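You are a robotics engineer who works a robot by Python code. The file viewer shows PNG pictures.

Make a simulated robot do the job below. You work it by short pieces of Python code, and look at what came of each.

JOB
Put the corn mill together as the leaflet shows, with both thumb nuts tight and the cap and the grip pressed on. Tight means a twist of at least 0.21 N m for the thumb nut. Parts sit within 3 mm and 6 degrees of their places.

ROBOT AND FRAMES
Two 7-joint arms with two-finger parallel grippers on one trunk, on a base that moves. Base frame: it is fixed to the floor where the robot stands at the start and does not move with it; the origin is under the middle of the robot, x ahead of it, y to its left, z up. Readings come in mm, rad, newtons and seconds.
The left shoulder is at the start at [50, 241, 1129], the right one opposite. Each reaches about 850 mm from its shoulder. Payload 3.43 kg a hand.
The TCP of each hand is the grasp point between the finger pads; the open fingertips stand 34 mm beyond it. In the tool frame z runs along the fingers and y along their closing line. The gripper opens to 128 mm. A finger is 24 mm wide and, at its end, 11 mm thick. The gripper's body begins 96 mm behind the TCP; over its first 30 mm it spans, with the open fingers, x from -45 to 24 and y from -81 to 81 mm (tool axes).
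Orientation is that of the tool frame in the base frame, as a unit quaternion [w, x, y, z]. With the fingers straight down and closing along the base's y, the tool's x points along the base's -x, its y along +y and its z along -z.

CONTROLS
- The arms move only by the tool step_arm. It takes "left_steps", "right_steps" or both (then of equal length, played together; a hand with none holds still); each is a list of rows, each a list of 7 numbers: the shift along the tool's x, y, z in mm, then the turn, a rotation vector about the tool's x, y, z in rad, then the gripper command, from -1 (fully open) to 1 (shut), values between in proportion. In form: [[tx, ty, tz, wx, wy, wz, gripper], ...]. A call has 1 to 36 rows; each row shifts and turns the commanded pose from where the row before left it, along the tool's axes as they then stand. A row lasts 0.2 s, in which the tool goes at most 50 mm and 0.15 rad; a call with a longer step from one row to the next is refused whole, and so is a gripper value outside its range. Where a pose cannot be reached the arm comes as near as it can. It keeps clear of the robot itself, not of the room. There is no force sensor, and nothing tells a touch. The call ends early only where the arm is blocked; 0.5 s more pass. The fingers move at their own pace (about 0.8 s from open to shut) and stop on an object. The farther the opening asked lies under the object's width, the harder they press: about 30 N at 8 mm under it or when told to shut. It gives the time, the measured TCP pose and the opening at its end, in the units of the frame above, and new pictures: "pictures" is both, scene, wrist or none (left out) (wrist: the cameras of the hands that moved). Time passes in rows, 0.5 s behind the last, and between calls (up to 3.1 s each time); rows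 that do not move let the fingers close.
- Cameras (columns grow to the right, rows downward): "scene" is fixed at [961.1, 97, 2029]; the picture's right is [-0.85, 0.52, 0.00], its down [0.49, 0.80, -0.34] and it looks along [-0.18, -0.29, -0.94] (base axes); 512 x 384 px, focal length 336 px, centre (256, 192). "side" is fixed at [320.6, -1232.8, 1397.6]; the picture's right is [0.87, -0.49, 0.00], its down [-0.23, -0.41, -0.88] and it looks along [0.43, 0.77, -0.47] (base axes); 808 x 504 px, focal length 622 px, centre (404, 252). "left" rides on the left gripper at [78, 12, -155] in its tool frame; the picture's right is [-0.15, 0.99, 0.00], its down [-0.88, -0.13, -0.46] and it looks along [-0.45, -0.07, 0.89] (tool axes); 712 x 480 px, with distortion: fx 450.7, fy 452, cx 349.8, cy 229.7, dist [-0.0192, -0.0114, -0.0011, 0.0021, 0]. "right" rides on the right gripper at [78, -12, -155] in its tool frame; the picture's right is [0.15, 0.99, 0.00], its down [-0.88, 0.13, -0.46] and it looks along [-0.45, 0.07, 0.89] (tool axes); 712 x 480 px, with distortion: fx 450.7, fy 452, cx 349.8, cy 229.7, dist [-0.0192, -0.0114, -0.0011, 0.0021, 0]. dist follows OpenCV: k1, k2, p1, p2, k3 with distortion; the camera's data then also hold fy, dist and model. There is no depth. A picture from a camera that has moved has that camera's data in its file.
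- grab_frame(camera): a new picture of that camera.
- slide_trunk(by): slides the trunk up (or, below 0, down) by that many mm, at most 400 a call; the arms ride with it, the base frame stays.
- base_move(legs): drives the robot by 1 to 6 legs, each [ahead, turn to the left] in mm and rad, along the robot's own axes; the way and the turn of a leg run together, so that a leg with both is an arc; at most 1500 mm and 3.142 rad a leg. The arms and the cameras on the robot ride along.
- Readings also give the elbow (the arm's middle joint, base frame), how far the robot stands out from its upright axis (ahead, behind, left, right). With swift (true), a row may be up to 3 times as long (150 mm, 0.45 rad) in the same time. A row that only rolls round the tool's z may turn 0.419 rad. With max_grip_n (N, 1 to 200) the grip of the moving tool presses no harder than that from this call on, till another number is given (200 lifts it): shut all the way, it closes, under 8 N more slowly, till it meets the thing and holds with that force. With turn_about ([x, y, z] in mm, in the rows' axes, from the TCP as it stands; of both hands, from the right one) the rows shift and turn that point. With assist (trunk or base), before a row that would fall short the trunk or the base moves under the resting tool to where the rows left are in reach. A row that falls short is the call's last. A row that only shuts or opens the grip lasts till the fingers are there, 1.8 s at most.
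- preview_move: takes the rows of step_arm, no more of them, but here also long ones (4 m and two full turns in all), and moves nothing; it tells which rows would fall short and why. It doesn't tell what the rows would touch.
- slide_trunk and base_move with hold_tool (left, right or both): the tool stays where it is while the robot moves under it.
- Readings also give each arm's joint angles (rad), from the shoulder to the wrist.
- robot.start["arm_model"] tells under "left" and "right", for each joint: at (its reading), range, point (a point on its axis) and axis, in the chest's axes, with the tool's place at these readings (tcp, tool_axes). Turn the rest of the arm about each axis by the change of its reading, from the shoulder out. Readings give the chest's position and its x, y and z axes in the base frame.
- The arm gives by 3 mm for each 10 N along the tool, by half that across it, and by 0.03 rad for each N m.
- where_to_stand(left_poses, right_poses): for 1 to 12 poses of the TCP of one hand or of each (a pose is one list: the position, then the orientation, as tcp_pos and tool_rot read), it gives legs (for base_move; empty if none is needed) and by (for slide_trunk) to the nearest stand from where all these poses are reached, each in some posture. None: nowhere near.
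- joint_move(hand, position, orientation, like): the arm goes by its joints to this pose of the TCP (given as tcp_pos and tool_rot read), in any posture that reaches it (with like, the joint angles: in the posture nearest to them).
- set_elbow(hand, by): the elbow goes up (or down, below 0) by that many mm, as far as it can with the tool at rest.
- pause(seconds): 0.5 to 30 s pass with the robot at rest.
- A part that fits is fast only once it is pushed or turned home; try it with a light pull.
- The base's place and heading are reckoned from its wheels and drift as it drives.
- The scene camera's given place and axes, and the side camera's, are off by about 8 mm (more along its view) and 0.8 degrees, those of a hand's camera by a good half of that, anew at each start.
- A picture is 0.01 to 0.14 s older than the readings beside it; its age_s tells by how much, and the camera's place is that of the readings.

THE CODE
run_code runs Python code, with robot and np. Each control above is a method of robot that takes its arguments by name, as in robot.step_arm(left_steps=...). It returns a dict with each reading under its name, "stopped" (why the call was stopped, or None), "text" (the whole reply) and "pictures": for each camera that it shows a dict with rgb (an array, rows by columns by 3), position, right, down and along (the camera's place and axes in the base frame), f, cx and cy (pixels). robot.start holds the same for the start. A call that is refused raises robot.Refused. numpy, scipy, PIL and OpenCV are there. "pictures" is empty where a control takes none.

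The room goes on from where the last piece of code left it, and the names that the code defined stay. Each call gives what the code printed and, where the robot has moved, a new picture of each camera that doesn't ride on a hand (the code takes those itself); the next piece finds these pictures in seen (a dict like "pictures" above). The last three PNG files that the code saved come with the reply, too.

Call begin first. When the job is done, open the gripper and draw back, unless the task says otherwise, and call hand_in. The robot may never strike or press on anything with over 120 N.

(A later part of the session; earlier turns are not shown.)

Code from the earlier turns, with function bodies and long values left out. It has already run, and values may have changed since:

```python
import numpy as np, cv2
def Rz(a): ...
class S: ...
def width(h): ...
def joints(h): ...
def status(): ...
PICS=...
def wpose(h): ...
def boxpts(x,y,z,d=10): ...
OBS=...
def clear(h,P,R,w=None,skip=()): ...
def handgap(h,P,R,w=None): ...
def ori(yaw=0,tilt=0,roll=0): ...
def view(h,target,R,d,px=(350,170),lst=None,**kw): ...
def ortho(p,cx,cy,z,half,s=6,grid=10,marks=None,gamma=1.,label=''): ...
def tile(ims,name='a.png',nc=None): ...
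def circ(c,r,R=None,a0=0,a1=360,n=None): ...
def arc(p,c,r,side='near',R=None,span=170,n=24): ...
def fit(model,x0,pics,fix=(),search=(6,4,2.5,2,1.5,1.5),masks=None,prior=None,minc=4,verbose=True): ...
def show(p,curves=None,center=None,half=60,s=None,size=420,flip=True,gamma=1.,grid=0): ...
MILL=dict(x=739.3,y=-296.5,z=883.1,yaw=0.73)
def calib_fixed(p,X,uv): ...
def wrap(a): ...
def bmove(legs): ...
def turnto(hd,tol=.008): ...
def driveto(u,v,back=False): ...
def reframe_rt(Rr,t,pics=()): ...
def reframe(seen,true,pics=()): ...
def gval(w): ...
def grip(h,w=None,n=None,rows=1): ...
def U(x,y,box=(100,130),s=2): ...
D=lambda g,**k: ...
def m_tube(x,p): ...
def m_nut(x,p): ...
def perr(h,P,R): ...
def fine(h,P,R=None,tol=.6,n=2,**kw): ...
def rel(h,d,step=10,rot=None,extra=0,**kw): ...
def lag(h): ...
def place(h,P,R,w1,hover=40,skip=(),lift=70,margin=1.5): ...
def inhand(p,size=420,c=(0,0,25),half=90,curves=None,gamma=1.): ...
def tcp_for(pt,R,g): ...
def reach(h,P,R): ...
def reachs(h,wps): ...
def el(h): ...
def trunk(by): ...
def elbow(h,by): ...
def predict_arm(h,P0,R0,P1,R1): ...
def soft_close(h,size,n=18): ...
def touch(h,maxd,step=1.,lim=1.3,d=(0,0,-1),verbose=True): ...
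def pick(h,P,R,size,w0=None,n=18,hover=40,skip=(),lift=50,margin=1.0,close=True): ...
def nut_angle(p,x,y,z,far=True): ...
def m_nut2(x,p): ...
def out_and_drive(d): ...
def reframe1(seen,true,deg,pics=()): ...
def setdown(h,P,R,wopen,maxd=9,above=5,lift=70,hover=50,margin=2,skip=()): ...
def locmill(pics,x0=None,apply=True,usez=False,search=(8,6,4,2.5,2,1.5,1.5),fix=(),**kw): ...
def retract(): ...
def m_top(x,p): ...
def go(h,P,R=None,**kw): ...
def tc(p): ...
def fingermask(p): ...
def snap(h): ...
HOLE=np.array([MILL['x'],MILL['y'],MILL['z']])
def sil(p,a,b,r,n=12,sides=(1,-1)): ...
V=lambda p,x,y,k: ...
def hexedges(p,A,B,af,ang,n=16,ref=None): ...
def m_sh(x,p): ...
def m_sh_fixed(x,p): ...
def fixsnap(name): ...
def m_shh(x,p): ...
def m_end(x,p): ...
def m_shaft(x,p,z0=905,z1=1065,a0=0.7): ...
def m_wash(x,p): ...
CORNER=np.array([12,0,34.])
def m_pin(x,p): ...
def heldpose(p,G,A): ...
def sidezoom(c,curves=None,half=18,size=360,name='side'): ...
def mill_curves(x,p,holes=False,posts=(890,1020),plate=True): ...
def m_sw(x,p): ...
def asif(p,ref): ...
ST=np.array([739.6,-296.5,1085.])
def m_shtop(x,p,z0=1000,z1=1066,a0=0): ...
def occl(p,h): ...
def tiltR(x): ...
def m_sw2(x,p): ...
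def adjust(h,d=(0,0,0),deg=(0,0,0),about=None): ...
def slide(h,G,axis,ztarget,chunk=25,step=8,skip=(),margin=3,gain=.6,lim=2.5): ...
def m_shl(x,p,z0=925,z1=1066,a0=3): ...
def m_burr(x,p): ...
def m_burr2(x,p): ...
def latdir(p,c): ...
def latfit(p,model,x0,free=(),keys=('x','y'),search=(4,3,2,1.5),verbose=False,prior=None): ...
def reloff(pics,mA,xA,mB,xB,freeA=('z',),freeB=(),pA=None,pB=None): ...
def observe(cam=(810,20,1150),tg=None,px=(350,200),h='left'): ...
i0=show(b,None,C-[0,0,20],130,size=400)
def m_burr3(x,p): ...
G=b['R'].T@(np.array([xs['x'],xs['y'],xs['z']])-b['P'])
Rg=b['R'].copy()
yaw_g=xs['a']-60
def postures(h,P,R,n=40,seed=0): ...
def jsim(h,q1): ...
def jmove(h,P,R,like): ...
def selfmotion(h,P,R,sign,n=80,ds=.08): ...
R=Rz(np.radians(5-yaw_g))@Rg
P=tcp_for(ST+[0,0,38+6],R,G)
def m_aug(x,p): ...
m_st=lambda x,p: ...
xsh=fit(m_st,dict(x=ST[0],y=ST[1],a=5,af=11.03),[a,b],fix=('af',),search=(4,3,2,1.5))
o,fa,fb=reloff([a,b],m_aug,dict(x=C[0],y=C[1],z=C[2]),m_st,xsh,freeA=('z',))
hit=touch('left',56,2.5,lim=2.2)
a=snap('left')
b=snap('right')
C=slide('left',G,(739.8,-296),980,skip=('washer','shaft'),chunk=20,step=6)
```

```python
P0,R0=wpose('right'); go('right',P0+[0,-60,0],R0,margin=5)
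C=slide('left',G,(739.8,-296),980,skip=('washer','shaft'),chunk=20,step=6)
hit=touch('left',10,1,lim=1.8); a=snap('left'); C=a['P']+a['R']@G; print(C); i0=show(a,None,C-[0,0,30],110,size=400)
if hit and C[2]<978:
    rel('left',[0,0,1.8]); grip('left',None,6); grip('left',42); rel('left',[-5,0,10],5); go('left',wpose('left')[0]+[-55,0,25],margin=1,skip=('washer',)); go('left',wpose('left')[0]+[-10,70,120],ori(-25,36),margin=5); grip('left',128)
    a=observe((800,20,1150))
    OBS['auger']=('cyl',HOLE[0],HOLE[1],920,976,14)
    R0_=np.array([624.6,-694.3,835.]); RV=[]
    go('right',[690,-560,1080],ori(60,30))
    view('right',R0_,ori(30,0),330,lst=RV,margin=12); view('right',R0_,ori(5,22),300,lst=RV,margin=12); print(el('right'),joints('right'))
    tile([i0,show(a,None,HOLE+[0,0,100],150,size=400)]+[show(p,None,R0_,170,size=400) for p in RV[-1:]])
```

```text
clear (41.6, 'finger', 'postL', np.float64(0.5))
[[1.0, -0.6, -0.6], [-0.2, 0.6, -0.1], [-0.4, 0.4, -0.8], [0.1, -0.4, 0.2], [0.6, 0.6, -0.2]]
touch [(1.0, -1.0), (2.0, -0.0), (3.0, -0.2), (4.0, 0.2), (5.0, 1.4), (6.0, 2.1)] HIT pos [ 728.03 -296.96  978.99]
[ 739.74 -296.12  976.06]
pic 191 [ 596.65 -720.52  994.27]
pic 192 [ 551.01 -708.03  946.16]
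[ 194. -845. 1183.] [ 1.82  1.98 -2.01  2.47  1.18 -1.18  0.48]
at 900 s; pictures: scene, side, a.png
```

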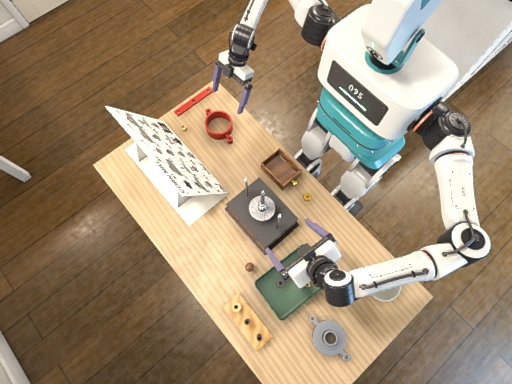

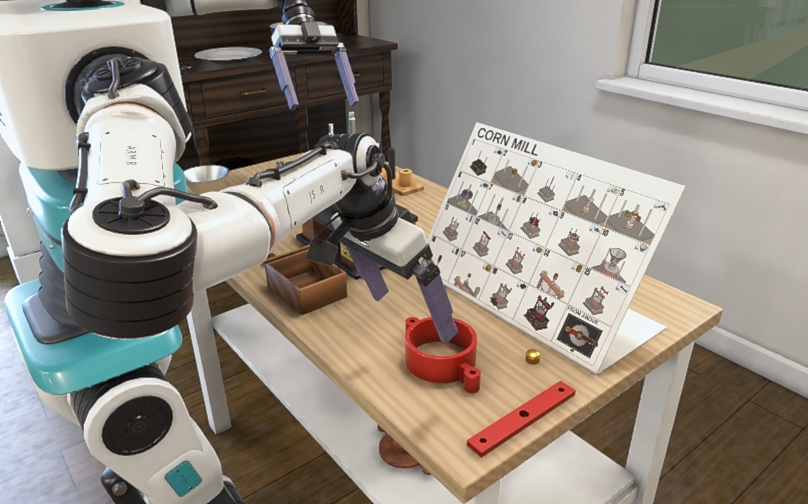

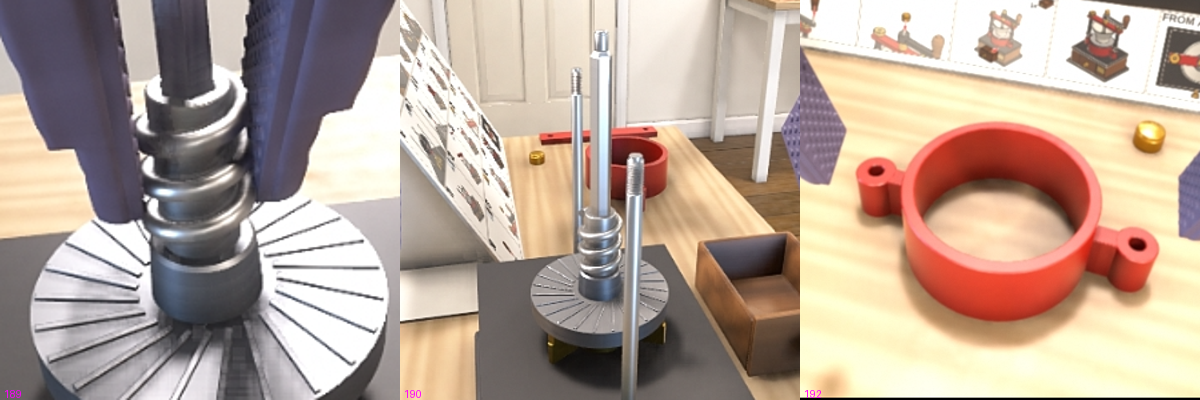

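```python
def m_ring(x,p):
    c=np.array([x['x'],x['y'],x['z']]); R=tiltR(x)@Rz(np.radians(x['a'])); u=R[:,2]
    cs=[arc(p,c,54.7,'far',R,span=130,n=20),arc(p,c,48.1,'near',R,span=140,n=20),arc(p,c-u*x['h'],54.7,'near',R,span=120,n=20)]
    for k in(-1,1): e=c+R@[0,78*k,-x['he']]; cs+=[circ(e,x['rh'],R,n=16),arc(p,e-u*(x['h']-x['he']),x['re'],'near',R,span=150,n=10)]
    return cs
x_r=fit(m_ring,dict(x=624.6,y=-694.3,z=845,a=-4.6,h=44,he=14.5,rh=4.7,re=12),RV,search=(4,3,2,1.5))
i0=show(RV[-1],m_ring(x_r,RV[-1]),size=400)
for k in('ring','ringear1','ringear2'): OBS.pop(k)
hd=x_r['a']; R=ori(hd,36); f=Rz(np.radians(hd))@np.array([1.,0,0])
C=np.array([x_r['x'],x_r['y'],x_r['z']-x_r['he']+1.5])-f*2
P=tcp_for(C,R,CORNER); print(clear('right',P,R,124)[:3],reach('right',P+[0,0,25],R))
go('right',P+[15,0,45],R)
pa=pick('right',P,R,109,w0=124,hover=25,close=False); print(joints('right'))
tile([i0,inhand(pa,half=230,size=400)])
```

```text
x=624.44 y=-695.29 z=845.39 a=-4.73 h=44.16(±0.41) he=16.03 rh=4.52 re=11.92 | inl 199/224 rms 0.41
[(29.6, 'finger', 'table'), (91.9, 'finger', 'cap'), (119.1, 'cam', 'table')] every row is in reach
at [ 0.31 -1.54 -0.81] [-1.95 -5.92 -0.96]
[ 1.57  1.64 -2.3   2.33  0.3  -0.8   1.37]
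at 905 s; pictures: scene, side, a.png
```

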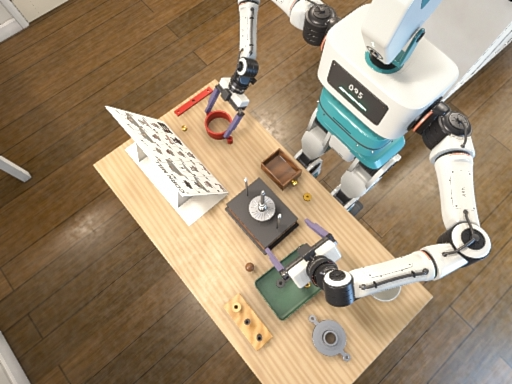

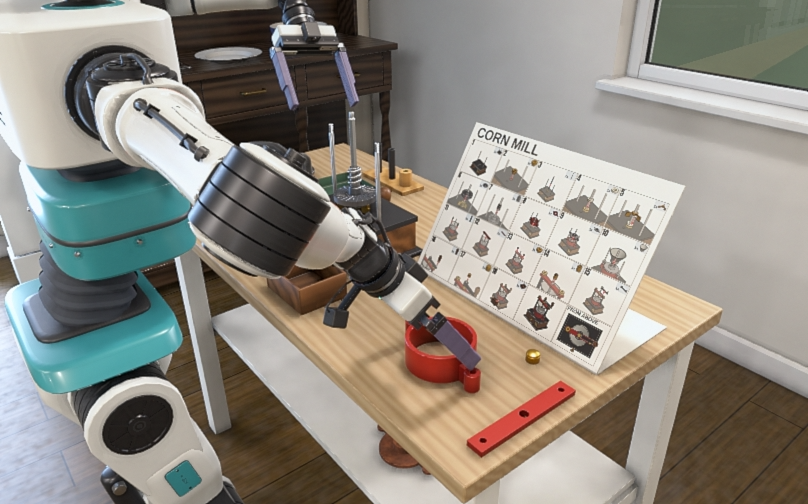

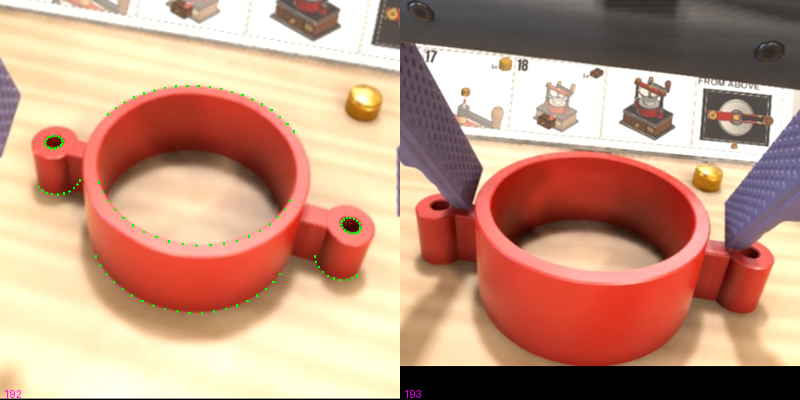

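```python
xr=fit(m_ring,x_r,[pa],fix=('z','h','he','rh','re'),search=(4,3,2,1.5)); cn=pa['P']+pa['R']@CORNER; print(cn)
rel('right',[0,np.clip(xr['y']-cn[1],-2,2),.6])
print(soft_close('right',109,30)); b=snap('right'); rel('right',[0,0,6],3); rel('right',[10,0,30],10); c=snap('right'); print(width('right'),lag('right'))
xs=fit(m_ring,dict(xr,rx=0,ry=0),[b],fix=('h','he','rh','re'),search=(4,3,2,1.5))
xs2=fit(m_ring,xs,[asif(c,b)],fix=('h','he','rh','re'),search=(3,2,1.5))
tile([show(b,m_ring(xs,b),size=450),show(asif(c,b),m_ring(xs2,b),size=450)])
```

```text
x=624.33 y=-694.82 z=845.39 a=-4.80 h=44.16 he=16.03 rh=4.52 re=11.92 | inl 82/112 rms 0.50
[ 622.96 -696.87  830.24]
110.0
110.0 [ 0.55 -1.71 -1.13]
x=624.30 y=-694.08 z=845.86 a=-4.89 h=44.16 he=16.03 rh=4.52 re=11.92 rx=-0.02 ry=0.24 | inl 96/112 rms 0.45
x=624.22 y=-694.09 z=845.95 a=-4.93 h=44.16 he=16.03 rh=4.52 re=11.92 rx=-0.07 ry=0.15 | inl 94/112 rms 0.41
at 911 s; pictures: scene, side, a.png
```

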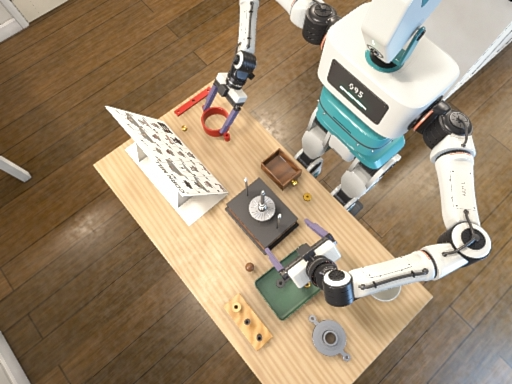

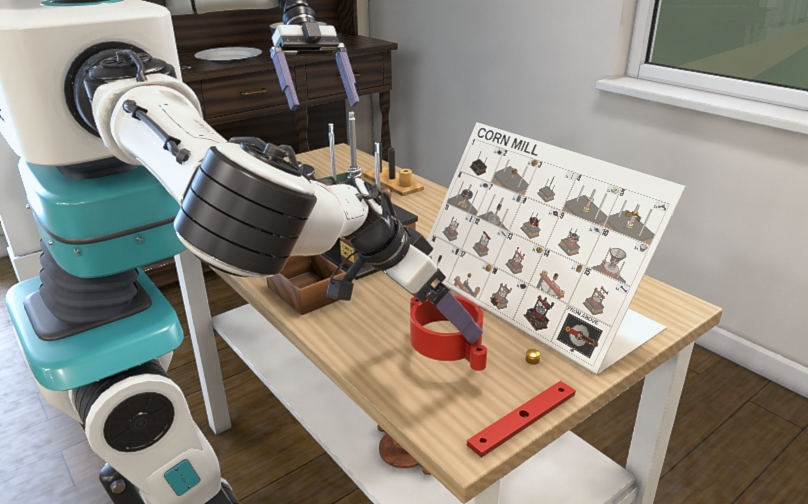

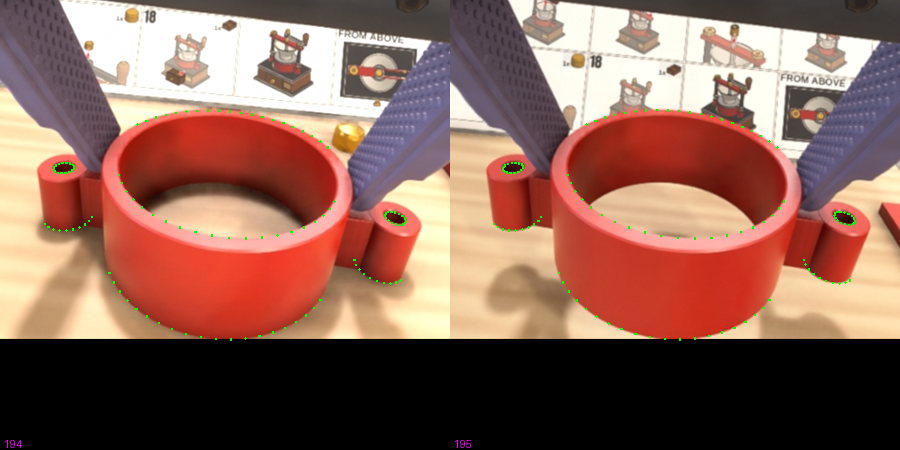

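```python
G=b['R'].T@(np.array([xs2['x'],xs2['y'],xs2['z']])-b['P']); Rg=b['R'].copy(); yaw_g=xs2['a']; print(G)
a=observe((830,30,1090),(739,-250,1040),px=(350,180))
go('right',[700,-690,960],Rg); go('right',[730,-620,1170],Rg); print(joints('right'))
R=Rz(np.radians(MILL['yaw']-yaw_g))@Rg
P=tcp_for(HOLE+[0,0,1042.5+6+44.2-883.1],R,G); go('right',P+[0,-120,62],R); go('right',P+[0,0,62],R); go('right',P+[0,0,10],R,skip=('shaft',),margin=4); print(fine('right',P,R,skip=('shaft',),margin=4))
a=snap('left'); b=snap('right'); print(el('right'),joints('right'),handgap('right',*wpose('right')))
C=b['P']+b['R']@G
xw=fit(m_ring,dict(xs2,x=C[0],y=C[1],z=C[2],a=.73),[b],fix=('h','he','rh','re'),search=(3,2,1.5))
def m_posts(x,p,z0=990,z1=1040,ks=(-1,1)):
    R=Rz(np.radians(x['yaw'])); c=np.array([x['x'],x['y'],0]); cs=[]
    for k in ks: e=c+R@[0,78*k,0]; cs+=sil(p,e+[0,0,z0],e+[0,0,z1],3.95,20)
    return cs
xp=fit(m_posts,dict(x=HOLE[0],y=HOLE[1],yaw=.73),[b],fix=('yaw',),search=(3,2,1.5))
tile([show(b,m_ring(xw,b)+m_posts(xp,b),size=520),show(a,m_ring(xw,a)+m_posts(MILL,a),size=520)])
```

```text
[ 1.85  0.16 23.24]
[ 1.99  1.21 -1.57  2.13  1.37 -1.49  1.01]
(array([ 0.55, -0.18,  0.2 ]), array([ 1.98, -2.74, -0.09]))
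[ 583. -597. 1330.] [ 1.92  0.21 -1.66  1.87  1.25 -1.51  1.67] 79.84820498009451
x=739.65 y=-296.65 z=1093.30 a=0.69 h=44.16 he=16.03 rh=4.52 re=11.92 rx=-0.15 ry=-0.22 | inl 90/112 rms 0.46
x=740.48 y=-296.27 yaw=0.73 | inl 70/80 rms 0.33
at 922 s; pictures: scene, side, a.png
```

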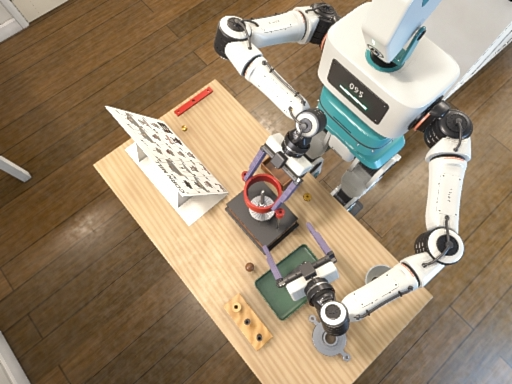

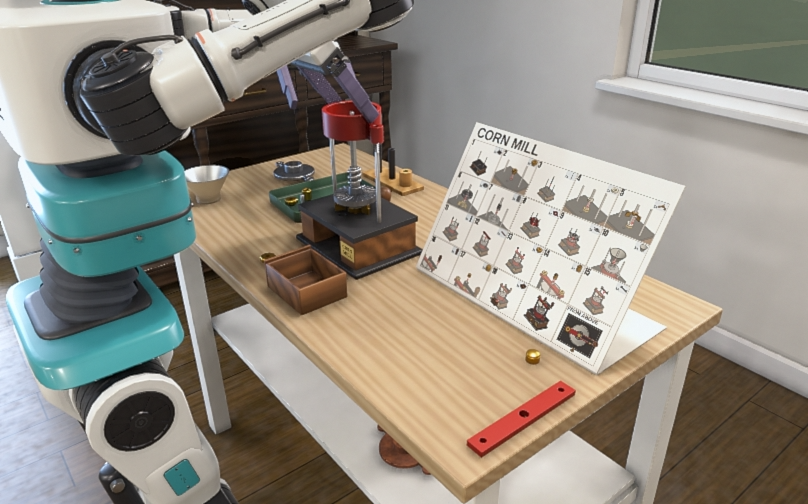

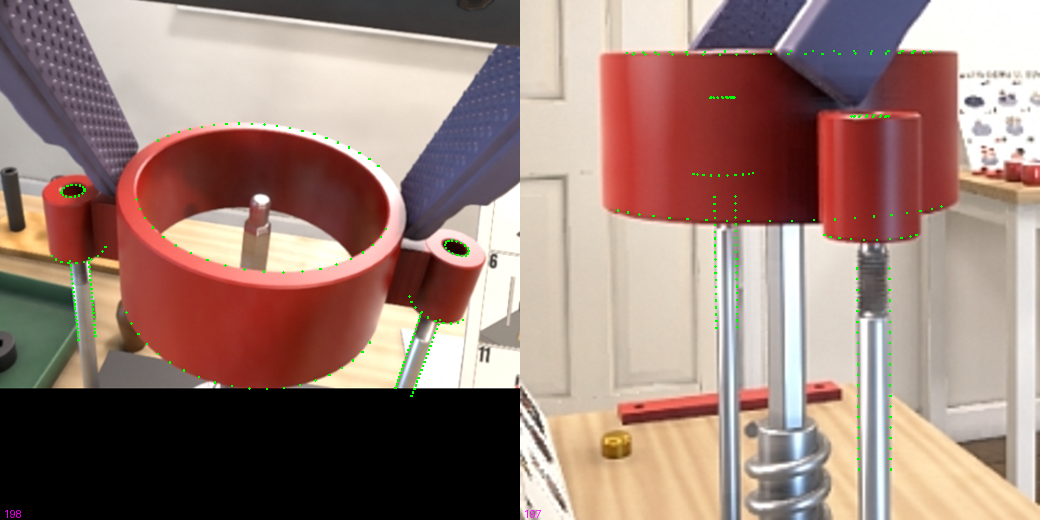

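```python
def m_cyl(x,p,n=12):
    c=np.array([x['x'],x['y'],x['z']]); return sil(p,c,c+[0,0,x['h']],x['r'],n)
def post_xy(k): return np.array([MILL['x'],MILL['y']])+Rz(np.radians(MILL['yaw']))[:2,:2]@[0,78*k]
def ear_off(a,C,yaw,k=1,z=-42,h=23,r=11.95):
    e=C+Rz(np.radians(yaw))@[0,78*k,z]; pp=post_xy(k)
    ea,l=latfit(a,m_cyl,dict(x=e[0],y=e[1],z=e[2],h=h,r=r),('r',)); po,l=latfit(a,m_cyl,dict(x=pp[0],y=pp[1],z=1005,h=33,r=3.95),('r',))
    return l,l@[po['x']-ea['x'],po['y']-ea['y']],ea,po
l,d,ea,po=ear_off(a,C,.7); lb=latdir(b,C); db=lb@[xp['x']-xw['x'],xp['y']-xw['y']]; o=np.linalg.solve([l,lb],[d,db]); print(l,d,db,o,ea['r'],po['r'])
if np.linalg.norm(o)>.3: rel('right',[o[0]*.8,o[1]*.8,0])
hit=touch('right',24,1.5,lim=2.0); a=snap('left'); b=snap('right'); C=b['P']+b['R']@G; print(C)
tile([show(b,None,C-[0,0,20],210,size=450),show(a,None,C+[0,78,-30],70,size=450)])
```

```text
[ 0.94 -0.35] 0.08505225652607432 0.3270544600355579 [0.22 0.34] 12.427878349417705 2.718781624214961
touch [(1.5, 0.2), (3.0, -0.1), (4.5, -0.4), (6.0, 0.7), (7.5, -0.2), (9.0, 0.6), (10.5, -0.3), (12.0, -0.1), (13.5, 0.8), (15.0, -0.1), (16.5, -0.1), (18.0, 0.4), (19.5, 0.1), (21.0, 0.6), (22.5, -0.4), (24.0, -0.1)] free pos [ 727.91 -296.49 1087.94]
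[ 740.17 -296.01 1068.33]
at 933 s; pictures: scene, side, a.png
```

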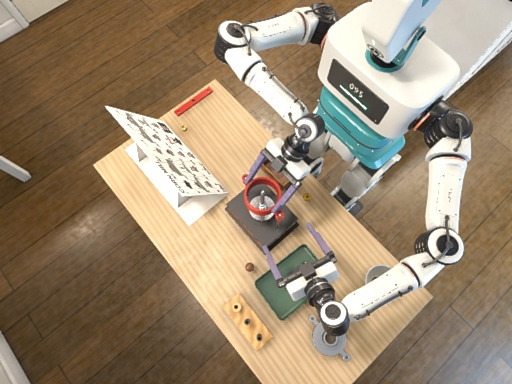

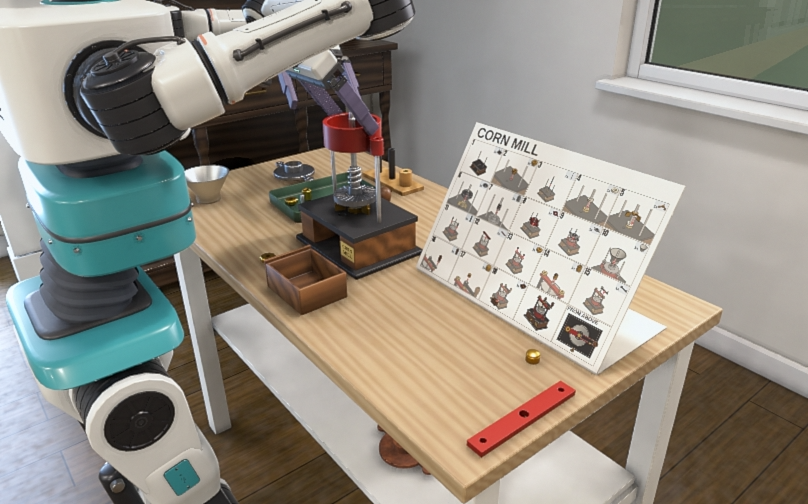

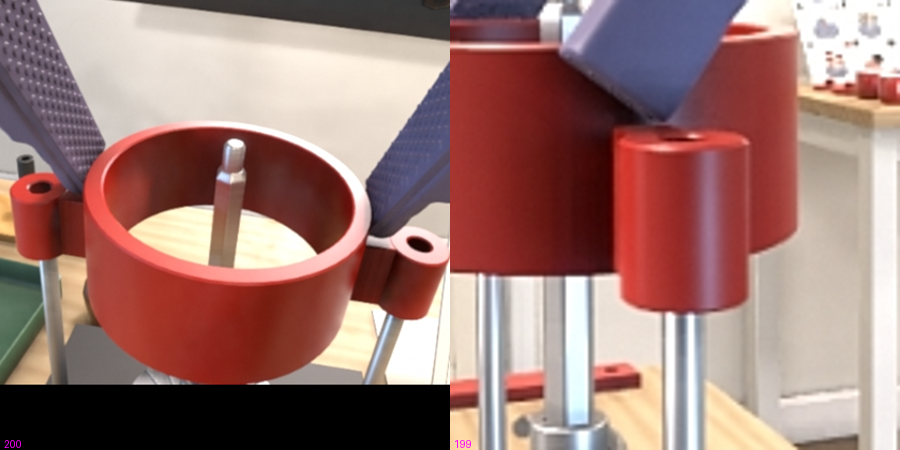

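```python
def handpts(h,w):
    s=1 if h=='left' else -1; L={}
    L['finger']=np.vstack([boxpts((-12,12),sorted((k*w/2,k*(w/2+12.5))),(-12,34),5) for k in(-1,1)]+[boxpts((-13,13),sorted((k*w/2,k*(w/2+20))),(-96,-12),6) for k in(-1,1)])
    L['body']=np.vstack([boxpts((-45,24),(-81,81),(-126,-96),8),boxpts((-48,35),(-70,70),(-181,-126),8),boxpts((-42,42),(-42,42),(-280,-181),12)])
    L['cam']=boxpts((30,105),(s*12-25,s*12+25),(-190,-140),8)
    return L
OBS['postL']=('cyl',738.3,-218.5,880,1043,4.2); OBS['postR']=('cyl',740.3,-374.4,880,1043,4.2)
C=slide('right',G,(739.9,-296.1),933,skip=('washer',),chunk=15,step=5,margin=1)
hit=touch('right',10,1,lim=1.8); b=snap('right'); C=b['P']+b['R']@G; print(C); i0=show(b,None,C-[0,0,20],210,size=420)
if hit and C[2]<930:
    rel('right',[0,0,1.8]); grip('right',None,6); print(grip('right',116)); rel('right',[-12,0,16],5); go('right',wpose('right')[0]+[-55,0,25],margin=1,skip=('washer',)); grip('right',128)
    go('right',wpose('right')[0]+[-5,-60,110],ori(25,30)); 
    a=observe((800,20,1130),HOLE+[0,0,80]); tile([i0,show(a,None,HOLE+[0,0,70],150,size=420)])
```

```text
clear (4.2, 'finger', 'postR', np.float64(0.5))
[[0.1, -1.0, 1.3], [-0.2, -0.1, 1.8], [-0.9, -0.2, 0.3], [-0.2, -0.4, 0.4], [0.6, 1.2, 1.1], [-0.3, -0.2, 2.1], [-0.8, -0.6, 0.6], [0.3, -0.1, 0.8], [0.2, 0.2, 0.8], [0.4, -0.1, 1.1]]
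touch [(1.0, 0.9), (2.0, -0.1), (3.0, 0.3), (4.0, 0.4), (5.0, 0.5), (6.0, 1.6), (7.0, 2.7)] HIT pos [ 727.43 -296.4   949.6 ]
[ 739.74 -296.29  929.85]
120.6
at 958 s; pictures: scene, side, a.png
```

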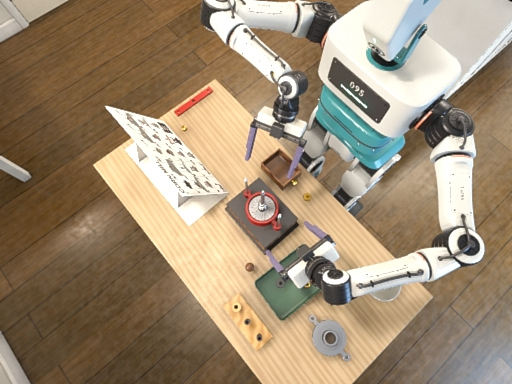

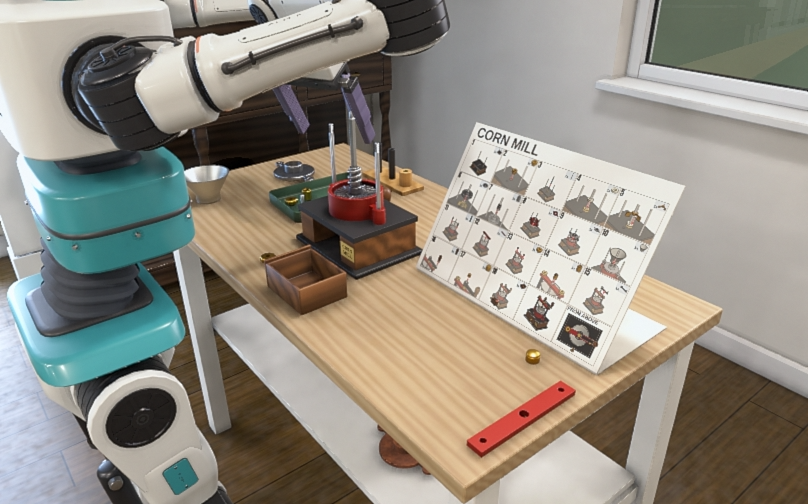

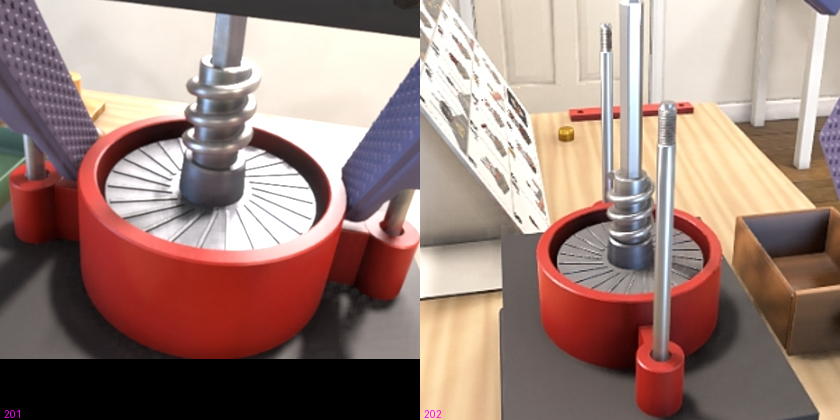

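```python
xm=locmill([a],apply=False,search=(3,2,1.5),posts=(925,1020)); xr=fit(m_ring,dict(x=xm['x'],y=xm['y'],z=xm['z']+44.5,a=.73,h=44.16,he=16,rh=4.5,re=11.9),[a],fix=('a','h','he','rh','re'),search=(3,2,1.5))
OBS['washer']=('cyl',HOLE[0],HOLE[1],883,929,55); OBS['ears']=('box',(HOLE[0],HOLE[1],898),(12,90,15))
b=observe((720,-640,1110),(739,-340,1040),px=(350,180),h='right')
go('left',[770,-60,1100],ori(-50,30)); LV=[]
T0=np.array([840,157,815.]); H0=np.array([580,152,850.])
view('left',T0,ori(-25,12),330,lst=LV,margin=12); view('left',T0,ori(0,33),300,lst=LV,margin=12); print(joints('left'))
view('left',H0,ori(-10,0),330,lst=LV,margin=12); print(joints('left'))
tile([ortho(p,840,155,811,(70,100),2.4,20) for p in LV[:2]]+[ortho(p,585,150,868,(70,100),2.4,20) for p in LV[2:]])
```

```text
x=739.69 y=-293.10(±0.54) z=886.62(±0.56) yaw=0.49 | inl 140/176 rms 0.44
x=739.47 y=-294.27(±0.79) z=930.20(±0.67) a=0.73 h=44.16 he=16.00 rh=4.50 re=11.90 | inl 89/112 rms 0.45
pic 204 [782.6  189.14 969.18]
pic 205 [747.19 160.41 917.09]
[ 1.39  1.46 -1.74  1.78  1.19 -0.72  0.51]
pic 206 [ 549.21  162.38 1014.45]
[ 1.53  1.76 -1.45  2.08  1.61 -1.63  0.14]
at 970 s; pictures: scene, side, a.png
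```

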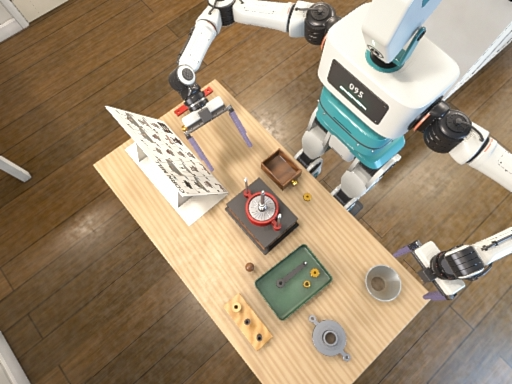

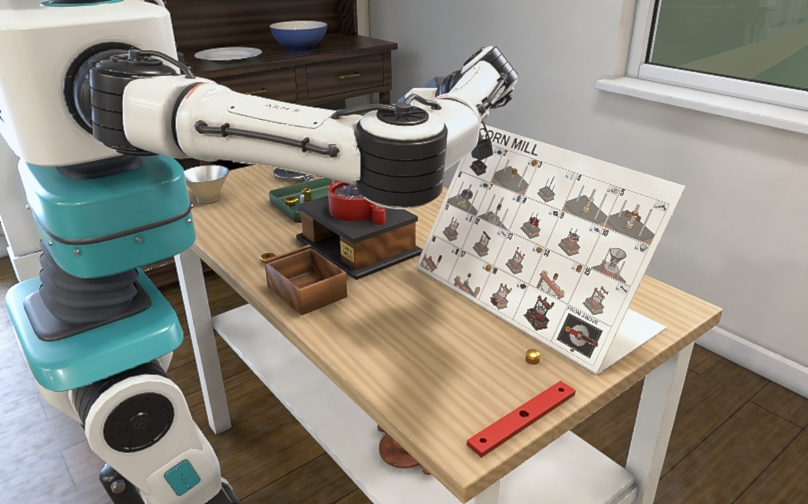

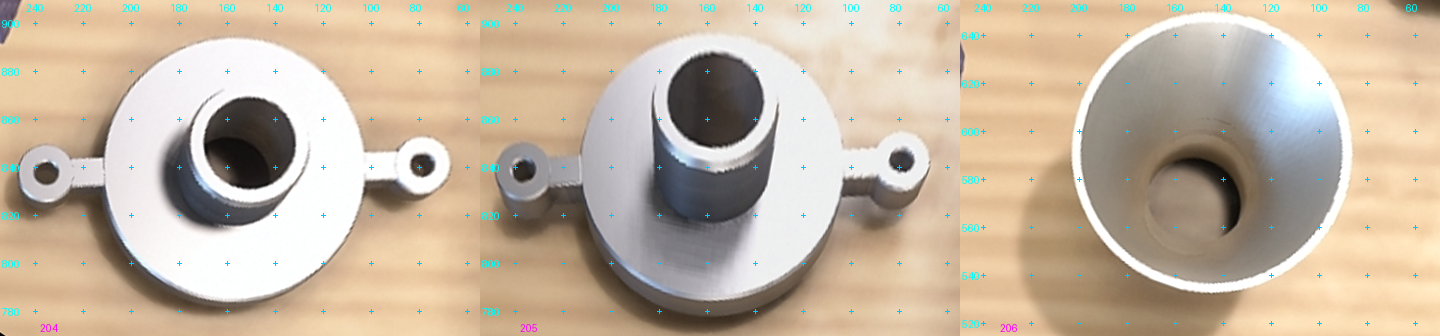

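```python
xm=locmill([b],apply=False,search=(4,3,2,1.5),posts=(925,1020)); xm=locmill([a,b],apply=False,search=(4,3,2,1.5),posts=(925,1020))
x_t=fit(m_top,dict(x=839.5,y=157.5,z=811,a=91.5,h=19.7),LV[:2],search=(4,3,2,1.5))
def m_hop(x,p):
    c=np.array([x['x'],x['y'],x['z']]); return [circ(c,x['r'],tiltR(x),n=60)]
hp=[LV[2],PICS[34]]
x_h=fit(m_hop,dict(x=591,y=144.5,z=868,r=58.5),[LV[2]],fix=('z',),search=(3,2,1.5))
tile([show(LV[2],m_hop(x_h,0),size=330),show(PICS[34],m_hop(x_h,0),size=330),show(PICS[110],m_hop(x_h,0),size=330),show(PICS[19],m_hop(x_h,0),size=330)])
```

```text
x=739.31 y=-299.92(±1.52) z=884.82(±0.66) yaw=0.11 | inl 79/176 rms 0.43
x=739.23 y=-295.07 z=884.32 yaw=0.57 | inl 218/352 rms 0.47
x=838.64 y=158.12 z=812.37 a=91.37 h=19.86 | inl 218/240 rms 0.41
x=591.46 y=145.01 z=868.00 r=58.38 | inl 60/60 rms 0.19
at 970 s; pictures: a.png
```

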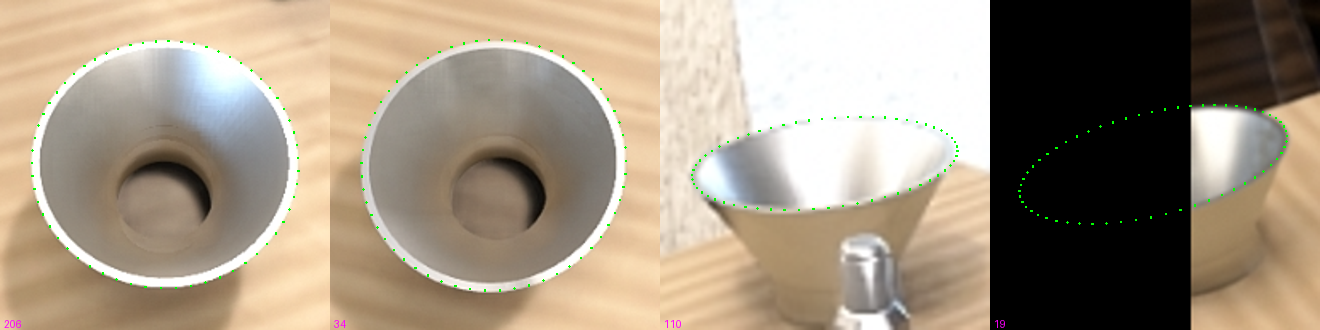

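```python
OBS['hopper']=('cyl',591.5,145,801,869,59); OBS.pop('topburr')
hd=x_t['a']-90; R=ori(hd,36); f=Rz(np.radians(hd))@np.array([1.,0,0])
C=np.array([x_t['x'],x_t['y'],x_t['z']+1.5])-f*2; P=tcp_for(C,R,CORNER)
go('left',[750,158,960],ori(0,25))
ps=pick('left',P,R,46.5,w0=66,n=30,hover=35,lift=35); b=ps[1]
def m_top2(x,p):
    Q=tiltR(x); R=Q@Rz(np.radians(x['a'])); c=np.array([x['x'],x['y'],x['z']]); u=Q[:,2]
    return [arc(p,c-u*x['t'],54.9,'near',Q,span=130,n=24),circ(c+u*19.8,17.9,Q,n=32)]+[circ(c+R@[k*78,0,0],4.6,Q,n=16) for k in(-1,1)]+[arc(p,c+R@[k*78,0,0],11.9,'far',Q,span=120,n=8) for k in(-1,1)]
xs=fit(m_top2,dict(x=x_t['x'],y=x_t['y'],z=x_t['z'],a=x_t['a'],rx=0,ry=0,t=10.5),[b],search=(4,3,2,1.5))
xs2=fit(m_top2,xs,[asif(ps[2],b)],fix=('t',),search=(3,2,1.5))
tile([show(b,m_top2(xs,b),size=430),show(asif(ps[2],b),m_top2(xs2,b),size=430)]); print(joints('left'))
```

```text
at [0.3  0.64 0.05] [-0.74  2.25  0.42]
width 47.3 grasp pose [826.49 158.51 848.92] lag [0.2  0.93 0.57]
width 47.3
x=839.51 y=158.80 z=813.00 a=91.22 rx=-0.16 ry=-0.42 t=12.20(±0.42) | inl 83/104 rms 0.46
x=839.34 y=158.75 z=813.06 a=91.20 rx=-0.12 ry=-0.92 t=12.20 | inl 77/104 rms 0.42
[ 1.18  1.21 -1.53  1.48  1.17 -0.64  0.49]
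at 988 s; pictures: scene, side, a.png
```

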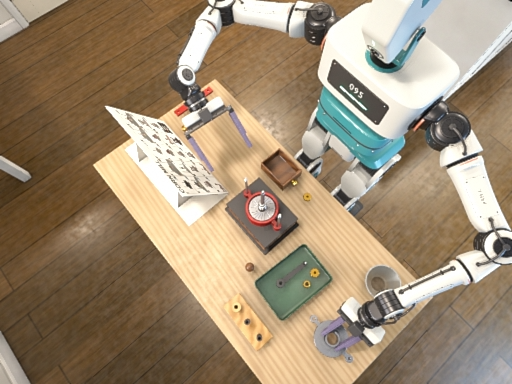

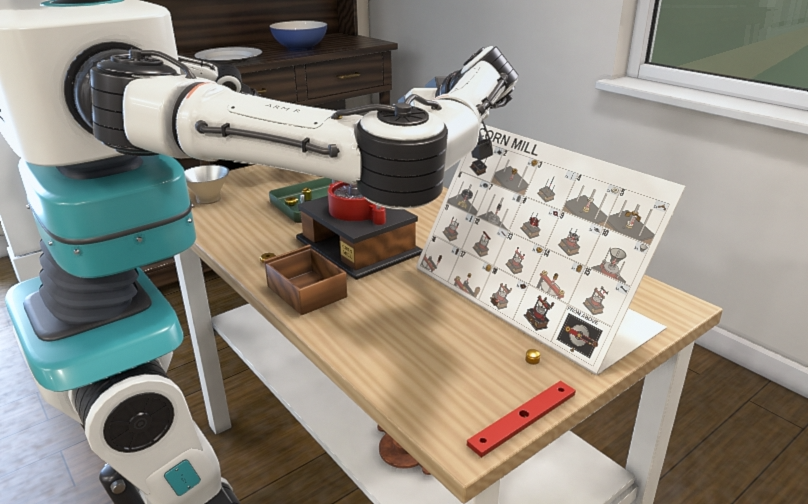

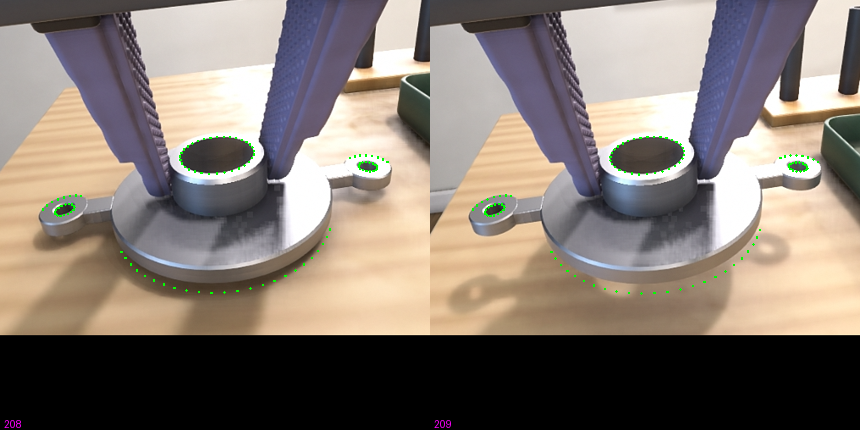

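```python
import inspect
status()
print(OBS)
print(xs)
```

```text
left [945.7, 332.9, 881.1] [0.309, -0.002, 0.951, 0.0] w 47.3 q [1.176, 1.213, -1.534, 1.477, 1.166, -0.641, 0.489] el [533.6, 400.0, 1176.1]
right [839.5, -294.7, 1084.7] [0.321, -0.547, 0.693, 0.343] w 127.4 q [1.393, 1.07, -1.36, 1.655, 2.339, -1.094, -0.976] el [557.7, -632.2, 1197.8]
base [350.5, -124.3, -0.017] chest [354.0, -122.3, 1224.8] trunk [-394.0, 7.0] out [613.0, 280.0, 581.0, 568.0] t 987.7
{'table': ('box', (789, -294, 781.3), (314, 603, 20)), 'mill': ('box', (739.3, -296.5, 848), (85, 110, 35.2)), 'postL': ('cyl', 738.3, -218.5, 880, 1043, 4.2), 'postR': ('cyl', 740.3, -374.4, 880, 1043, 4.2), 'leaf': ('box', (855, -660, 938), (3, 212, 160), array([[ 0.87,  0.  ,  0.5 ],
       [ 0.  ,  1.  ,  0.  ],
       [-0.5 ,  0.  ,  0.87]])), 'leafback': ('box', (880, -660, 801), (105, 212, 2)), 'rack': ('box', (1010, -52, 806), (36, 92, 6)), 'hopper': ('cyl', 591.5, 145, 801, 869, 59), 'drawer': ('box', (560, -378, 826), (53, 62, 27)), 'sp1': ('cyl', 1010.5, -54.5, 801, 893, 9), 'sp2': ('cyl', 1011.2, 5.2, 801, 893, 9), 'grip': ('cyl', 892.5, -183, 801, 860, 15), 'leafrib1': ('box', (890, -530, 850), (65, 3, 50)), 'leafrib2': ('box', (890, -785, 850), (65, 3, 50)), 'tray0': ('box', array([923.89, -52.1 , 814.  ]), (3, 82, 14), array([[ 1.  ,  0.04,  0.  ],
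       [-0.04,  1.  , -0.  ],
       [-0.  ,  0.  ,  1.  ]])), 'tray1': ('box', array([690.11, -41.9 , 814.  ]), (3, 82, 14), array([[ 1.  ,  0.04,  0.  ],
       [-0.04,  1.  , -0.  ],
       [-0.  ,  0.  ,  1.  ]])), 'tray2': ('box', array([810.45,  31.92, 814.  ]), (120, 3, 14), array([[ 1.  ,  0.04,  0.  ],
       [-0.04,  1.  , -0.  ],
       [-0.  ,  0.  ,  1.  ]])), 'tray3': ('box', array([ 803.55, -125.92,  814.  ]), (120, 3, 14), array([[ 1.  ,  0.04,  0.  ],
       [-0.04,  1.  , -0.  ],
       [-0.  ,  0.  ,  1.  ]])), 'sleeve': ('cyl', 790, -21, 805, 829, 11), 'nut2': ('cyl', 742, -28, 805, 821, 15.5), 'crank': ('box', (800, -75, 815), (65, 16, 11)), 'crankpin': ('cyl', 740, -72, 805, 843, 4), 'socket': ('cyl', 1008.8, -111.8, 801, 850, 15), 'shaft': ('cyl', 739.3, -296.5, 883, 1087, 8), 'washer': ('cyl', np.float64(739.3), np.float64(-296.5), 883, 929, 55), 'cap': ('cyl', 735, -785, 801, 820, 12), 'nut1': ('cyl', 558, -241, 801, 817, 16), 'auger': ('cyl', np.float64(739.3), np.float64(-296.5), 920, 976, 14), 'ears': ('box', (np.float64(739.3), np.float64(-296.5), 898), (12, 90, 15))}
{'x': 839.5135558781438, 'y': 158.79718482086656, 'z': 813.0036664115675, 'a': 91.21894225849563, 'rx': -0.16434767367269437, 'ry': -0.4194050783860002, 't': 12.204753811937891}
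at 988 s; pictures: none, as the robot has not moved
```

```python
print(b['id'],b['P'],wpose('left'))
Gt=b['R'].T@(np.array([xs['x'],xs['y'],xs['z']])-b['P']); Rg=b['R']
Rt=Rz(np.radians(0.73+90-xs['a']))@Rg
print(Gt,Rt)
for z in (1130,1060,940):
    P=tcp_for([HOLE[0],HOLE[1],z],Rt,Gt); print(z,P,clear('left',P,Rt,47,skip=('shaft','auger','washer','ears')))
P0,R0=wpose('left')
print(reach('left',P0+[0,0,150],R0))
print(reach('left',tcp_for([739,-100,1130],Rt,Gt),Rt))
print(reach('left',tcp_for([739,-296,1130],Rt,Gt),Rt))
import dis
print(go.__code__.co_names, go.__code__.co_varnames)
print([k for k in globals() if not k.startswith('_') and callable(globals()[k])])
```

```text
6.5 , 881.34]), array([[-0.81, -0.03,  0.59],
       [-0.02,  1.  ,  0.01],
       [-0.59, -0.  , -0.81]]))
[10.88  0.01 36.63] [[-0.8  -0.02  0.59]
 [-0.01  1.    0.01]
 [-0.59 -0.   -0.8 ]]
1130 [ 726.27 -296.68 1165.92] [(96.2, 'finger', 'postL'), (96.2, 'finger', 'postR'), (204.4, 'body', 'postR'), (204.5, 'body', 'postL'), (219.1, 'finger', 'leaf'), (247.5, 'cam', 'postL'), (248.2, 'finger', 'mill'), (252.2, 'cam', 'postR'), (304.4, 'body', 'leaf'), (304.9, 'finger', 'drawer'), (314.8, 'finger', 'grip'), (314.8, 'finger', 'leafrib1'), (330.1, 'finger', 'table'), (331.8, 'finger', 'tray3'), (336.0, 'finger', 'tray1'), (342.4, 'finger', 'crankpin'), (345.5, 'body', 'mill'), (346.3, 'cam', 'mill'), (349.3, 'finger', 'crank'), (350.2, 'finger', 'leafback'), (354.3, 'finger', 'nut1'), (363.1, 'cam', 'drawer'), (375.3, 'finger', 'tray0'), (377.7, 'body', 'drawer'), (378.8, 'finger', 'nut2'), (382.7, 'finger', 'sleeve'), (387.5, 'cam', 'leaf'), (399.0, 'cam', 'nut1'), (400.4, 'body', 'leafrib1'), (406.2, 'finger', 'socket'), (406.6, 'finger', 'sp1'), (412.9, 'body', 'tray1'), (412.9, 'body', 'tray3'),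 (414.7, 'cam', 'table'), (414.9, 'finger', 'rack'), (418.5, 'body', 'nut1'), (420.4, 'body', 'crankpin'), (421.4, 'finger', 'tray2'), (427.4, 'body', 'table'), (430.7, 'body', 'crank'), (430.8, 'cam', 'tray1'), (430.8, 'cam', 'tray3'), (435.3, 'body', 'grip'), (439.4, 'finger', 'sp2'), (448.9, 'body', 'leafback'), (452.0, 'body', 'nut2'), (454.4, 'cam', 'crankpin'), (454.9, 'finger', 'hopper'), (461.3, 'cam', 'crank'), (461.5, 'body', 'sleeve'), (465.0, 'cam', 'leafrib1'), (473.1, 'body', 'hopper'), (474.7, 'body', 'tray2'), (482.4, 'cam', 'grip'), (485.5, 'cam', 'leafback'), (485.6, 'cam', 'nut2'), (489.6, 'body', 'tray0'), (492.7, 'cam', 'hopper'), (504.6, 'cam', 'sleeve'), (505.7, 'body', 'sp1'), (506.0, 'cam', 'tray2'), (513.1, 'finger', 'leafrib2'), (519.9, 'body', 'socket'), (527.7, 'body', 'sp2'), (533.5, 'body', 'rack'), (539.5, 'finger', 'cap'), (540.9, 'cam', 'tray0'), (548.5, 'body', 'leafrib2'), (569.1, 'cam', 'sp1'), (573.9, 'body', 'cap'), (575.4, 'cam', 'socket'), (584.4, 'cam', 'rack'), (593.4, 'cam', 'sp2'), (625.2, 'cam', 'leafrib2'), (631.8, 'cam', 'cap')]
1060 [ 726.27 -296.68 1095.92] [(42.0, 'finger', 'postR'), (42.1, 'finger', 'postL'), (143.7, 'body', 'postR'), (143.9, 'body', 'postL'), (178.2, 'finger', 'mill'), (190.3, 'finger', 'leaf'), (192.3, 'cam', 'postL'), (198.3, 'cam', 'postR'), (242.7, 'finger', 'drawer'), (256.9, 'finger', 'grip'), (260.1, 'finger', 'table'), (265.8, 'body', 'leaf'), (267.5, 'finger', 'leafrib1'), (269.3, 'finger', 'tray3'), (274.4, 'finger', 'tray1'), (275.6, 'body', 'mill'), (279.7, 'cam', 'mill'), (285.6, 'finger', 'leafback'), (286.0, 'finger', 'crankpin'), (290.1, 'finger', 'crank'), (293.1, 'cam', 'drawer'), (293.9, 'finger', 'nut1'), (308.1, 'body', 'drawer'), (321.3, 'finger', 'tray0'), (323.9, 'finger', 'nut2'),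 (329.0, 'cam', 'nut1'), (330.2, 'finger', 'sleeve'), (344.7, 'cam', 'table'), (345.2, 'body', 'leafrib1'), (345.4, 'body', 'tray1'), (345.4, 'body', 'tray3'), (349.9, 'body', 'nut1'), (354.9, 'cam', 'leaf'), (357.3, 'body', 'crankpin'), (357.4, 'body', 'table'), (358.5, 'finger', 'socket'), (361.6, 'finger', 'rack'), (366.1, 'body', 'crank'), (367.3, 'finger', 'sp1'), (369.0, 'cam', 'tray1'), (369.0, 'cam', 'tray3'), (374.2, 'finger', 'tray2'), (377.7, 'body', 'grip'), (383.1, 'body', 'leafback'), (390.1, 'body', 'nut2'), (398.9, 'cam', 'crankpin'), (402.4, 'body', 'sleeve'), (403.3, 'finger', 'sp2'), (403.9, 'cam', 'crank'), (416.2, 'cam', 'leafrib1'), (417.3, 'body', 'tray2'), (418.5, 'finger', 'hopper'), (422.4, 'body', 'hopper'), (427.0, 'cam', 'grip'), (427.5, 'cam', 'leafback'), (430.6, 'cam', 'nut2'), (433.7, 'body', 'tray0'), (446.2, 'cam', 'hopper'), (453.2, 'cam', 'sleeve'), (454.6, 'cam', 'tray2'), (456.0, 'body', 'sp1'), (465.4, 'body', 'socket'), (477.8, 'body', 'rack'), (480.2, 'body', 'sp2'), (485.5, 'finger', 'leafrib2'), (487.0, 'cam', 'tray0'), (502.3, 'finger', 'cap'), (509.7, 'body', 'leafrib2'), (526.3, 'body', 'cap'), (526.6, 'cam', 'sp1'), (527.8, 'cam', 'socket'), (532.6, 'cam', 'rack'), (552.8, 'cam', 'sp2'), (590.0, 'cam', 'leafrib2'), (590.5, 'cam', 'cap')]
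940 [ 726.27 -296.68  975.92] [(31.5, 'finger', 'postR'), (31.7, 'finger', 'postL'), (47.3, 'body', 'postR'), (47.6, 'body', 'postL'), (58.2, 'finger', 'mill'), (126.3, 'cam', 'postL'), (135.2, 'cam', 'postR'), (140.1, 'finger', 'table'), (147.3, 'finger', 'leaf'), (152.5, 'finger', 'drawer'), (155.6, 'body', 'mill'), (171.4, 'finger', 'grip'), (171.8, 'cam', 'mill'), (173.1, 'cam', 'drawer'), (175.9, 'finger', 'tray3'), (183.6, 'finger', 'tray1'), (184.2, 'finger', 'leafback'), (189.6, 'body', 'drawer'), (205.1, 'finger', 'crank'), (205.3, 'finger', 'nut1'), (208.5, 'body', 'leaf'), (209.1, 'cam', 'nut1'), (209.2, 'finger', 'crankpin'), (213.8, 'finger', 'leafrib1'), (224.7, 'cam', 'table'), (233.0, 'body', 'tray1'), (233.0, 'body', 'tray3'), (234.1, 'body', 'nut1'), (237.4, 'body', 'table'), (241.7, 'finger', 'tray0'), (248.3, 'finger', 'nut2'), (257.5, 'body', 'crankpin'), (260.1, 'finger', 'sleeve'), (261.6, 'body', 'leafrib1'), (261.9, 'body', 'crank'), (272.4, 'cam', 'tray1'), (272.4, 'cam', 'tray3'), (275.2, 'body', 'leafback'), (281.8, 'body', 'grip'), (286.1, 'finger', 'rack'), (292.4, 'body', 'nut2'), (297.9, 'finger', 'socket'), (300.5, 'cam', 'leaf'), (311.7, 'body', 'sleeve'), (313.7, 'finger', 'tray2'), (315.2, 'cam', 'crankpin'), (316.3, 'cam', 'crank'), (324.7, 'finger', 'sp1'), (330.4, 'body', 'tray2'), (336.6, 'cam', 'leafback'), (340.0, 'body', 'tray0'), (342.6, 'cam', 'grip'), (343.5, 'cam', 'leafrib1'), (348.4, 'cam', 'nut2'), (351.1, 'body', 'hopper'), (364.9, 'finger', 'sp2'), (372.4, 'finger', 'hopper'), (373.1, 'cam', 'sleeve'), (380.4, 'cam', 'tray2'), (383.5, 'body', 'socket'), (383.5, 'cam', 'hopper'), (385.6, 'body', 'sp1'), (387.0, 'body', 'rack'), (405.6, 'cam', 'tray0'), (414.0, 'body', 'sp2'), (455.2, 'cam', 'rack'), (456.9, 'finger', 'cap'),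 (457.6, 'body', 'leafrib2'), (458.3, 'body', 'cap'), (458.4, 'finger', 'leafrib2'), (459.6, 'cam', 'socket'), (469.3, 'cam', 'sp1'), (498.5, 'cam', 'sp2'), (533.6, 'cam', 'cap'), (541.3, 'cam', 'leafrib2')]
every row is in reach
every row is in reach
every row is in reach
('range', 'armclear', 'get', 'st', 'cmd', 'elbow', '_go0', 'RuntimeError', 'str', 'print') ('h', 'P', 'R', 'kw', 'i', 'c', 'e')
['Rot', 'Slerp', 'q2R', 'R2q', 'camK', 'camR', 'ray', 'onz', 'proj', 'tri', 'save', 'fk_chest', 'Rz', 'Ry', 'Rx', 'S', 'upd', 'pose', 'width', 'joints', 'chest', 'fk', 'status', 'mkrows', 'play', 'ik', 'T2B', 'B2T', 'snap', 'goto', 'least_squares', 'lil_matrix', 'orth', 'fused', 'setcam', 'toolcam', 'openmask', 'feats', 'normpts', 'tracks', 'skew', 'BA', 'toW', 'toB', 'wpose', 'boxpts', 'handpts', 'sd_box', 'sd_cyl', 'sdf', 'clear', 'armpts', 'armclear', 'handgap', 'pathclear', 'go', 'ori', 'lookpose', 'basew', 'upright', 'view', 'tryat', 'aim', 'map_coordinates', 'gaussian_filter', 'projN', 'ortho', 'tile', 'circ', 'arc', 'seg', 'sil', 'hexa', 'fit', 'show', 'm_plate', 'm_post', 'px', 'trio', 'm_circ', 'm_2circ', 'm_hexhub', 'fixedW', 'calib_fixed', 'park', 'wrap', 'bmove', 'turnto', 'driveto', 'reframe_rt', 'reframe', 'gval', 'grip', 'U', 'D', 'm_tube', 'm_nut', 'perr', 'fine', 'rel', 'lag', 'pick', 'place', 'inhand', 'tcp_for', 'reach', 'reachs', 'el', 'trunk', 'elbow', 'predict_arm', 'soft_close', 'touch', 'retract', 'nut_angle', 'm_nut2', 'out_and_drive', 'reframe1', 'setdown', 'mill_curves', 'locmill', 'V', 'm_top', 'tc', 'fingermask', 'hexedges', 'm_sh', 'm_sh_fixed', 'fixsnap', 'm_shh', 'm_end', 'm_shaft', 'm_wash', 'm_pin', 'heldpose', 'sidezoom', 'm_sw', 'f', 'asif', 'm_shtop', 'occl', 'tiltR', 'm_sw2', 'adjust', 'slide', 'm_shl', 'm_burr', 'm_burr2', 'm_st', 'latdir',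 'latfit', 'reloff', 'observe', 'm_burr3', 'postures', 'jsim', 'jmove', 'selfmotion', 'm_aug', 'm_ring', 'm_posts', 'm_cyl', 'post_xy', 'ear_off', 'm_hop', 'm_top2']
at 988 s; pictures: scene, side
```

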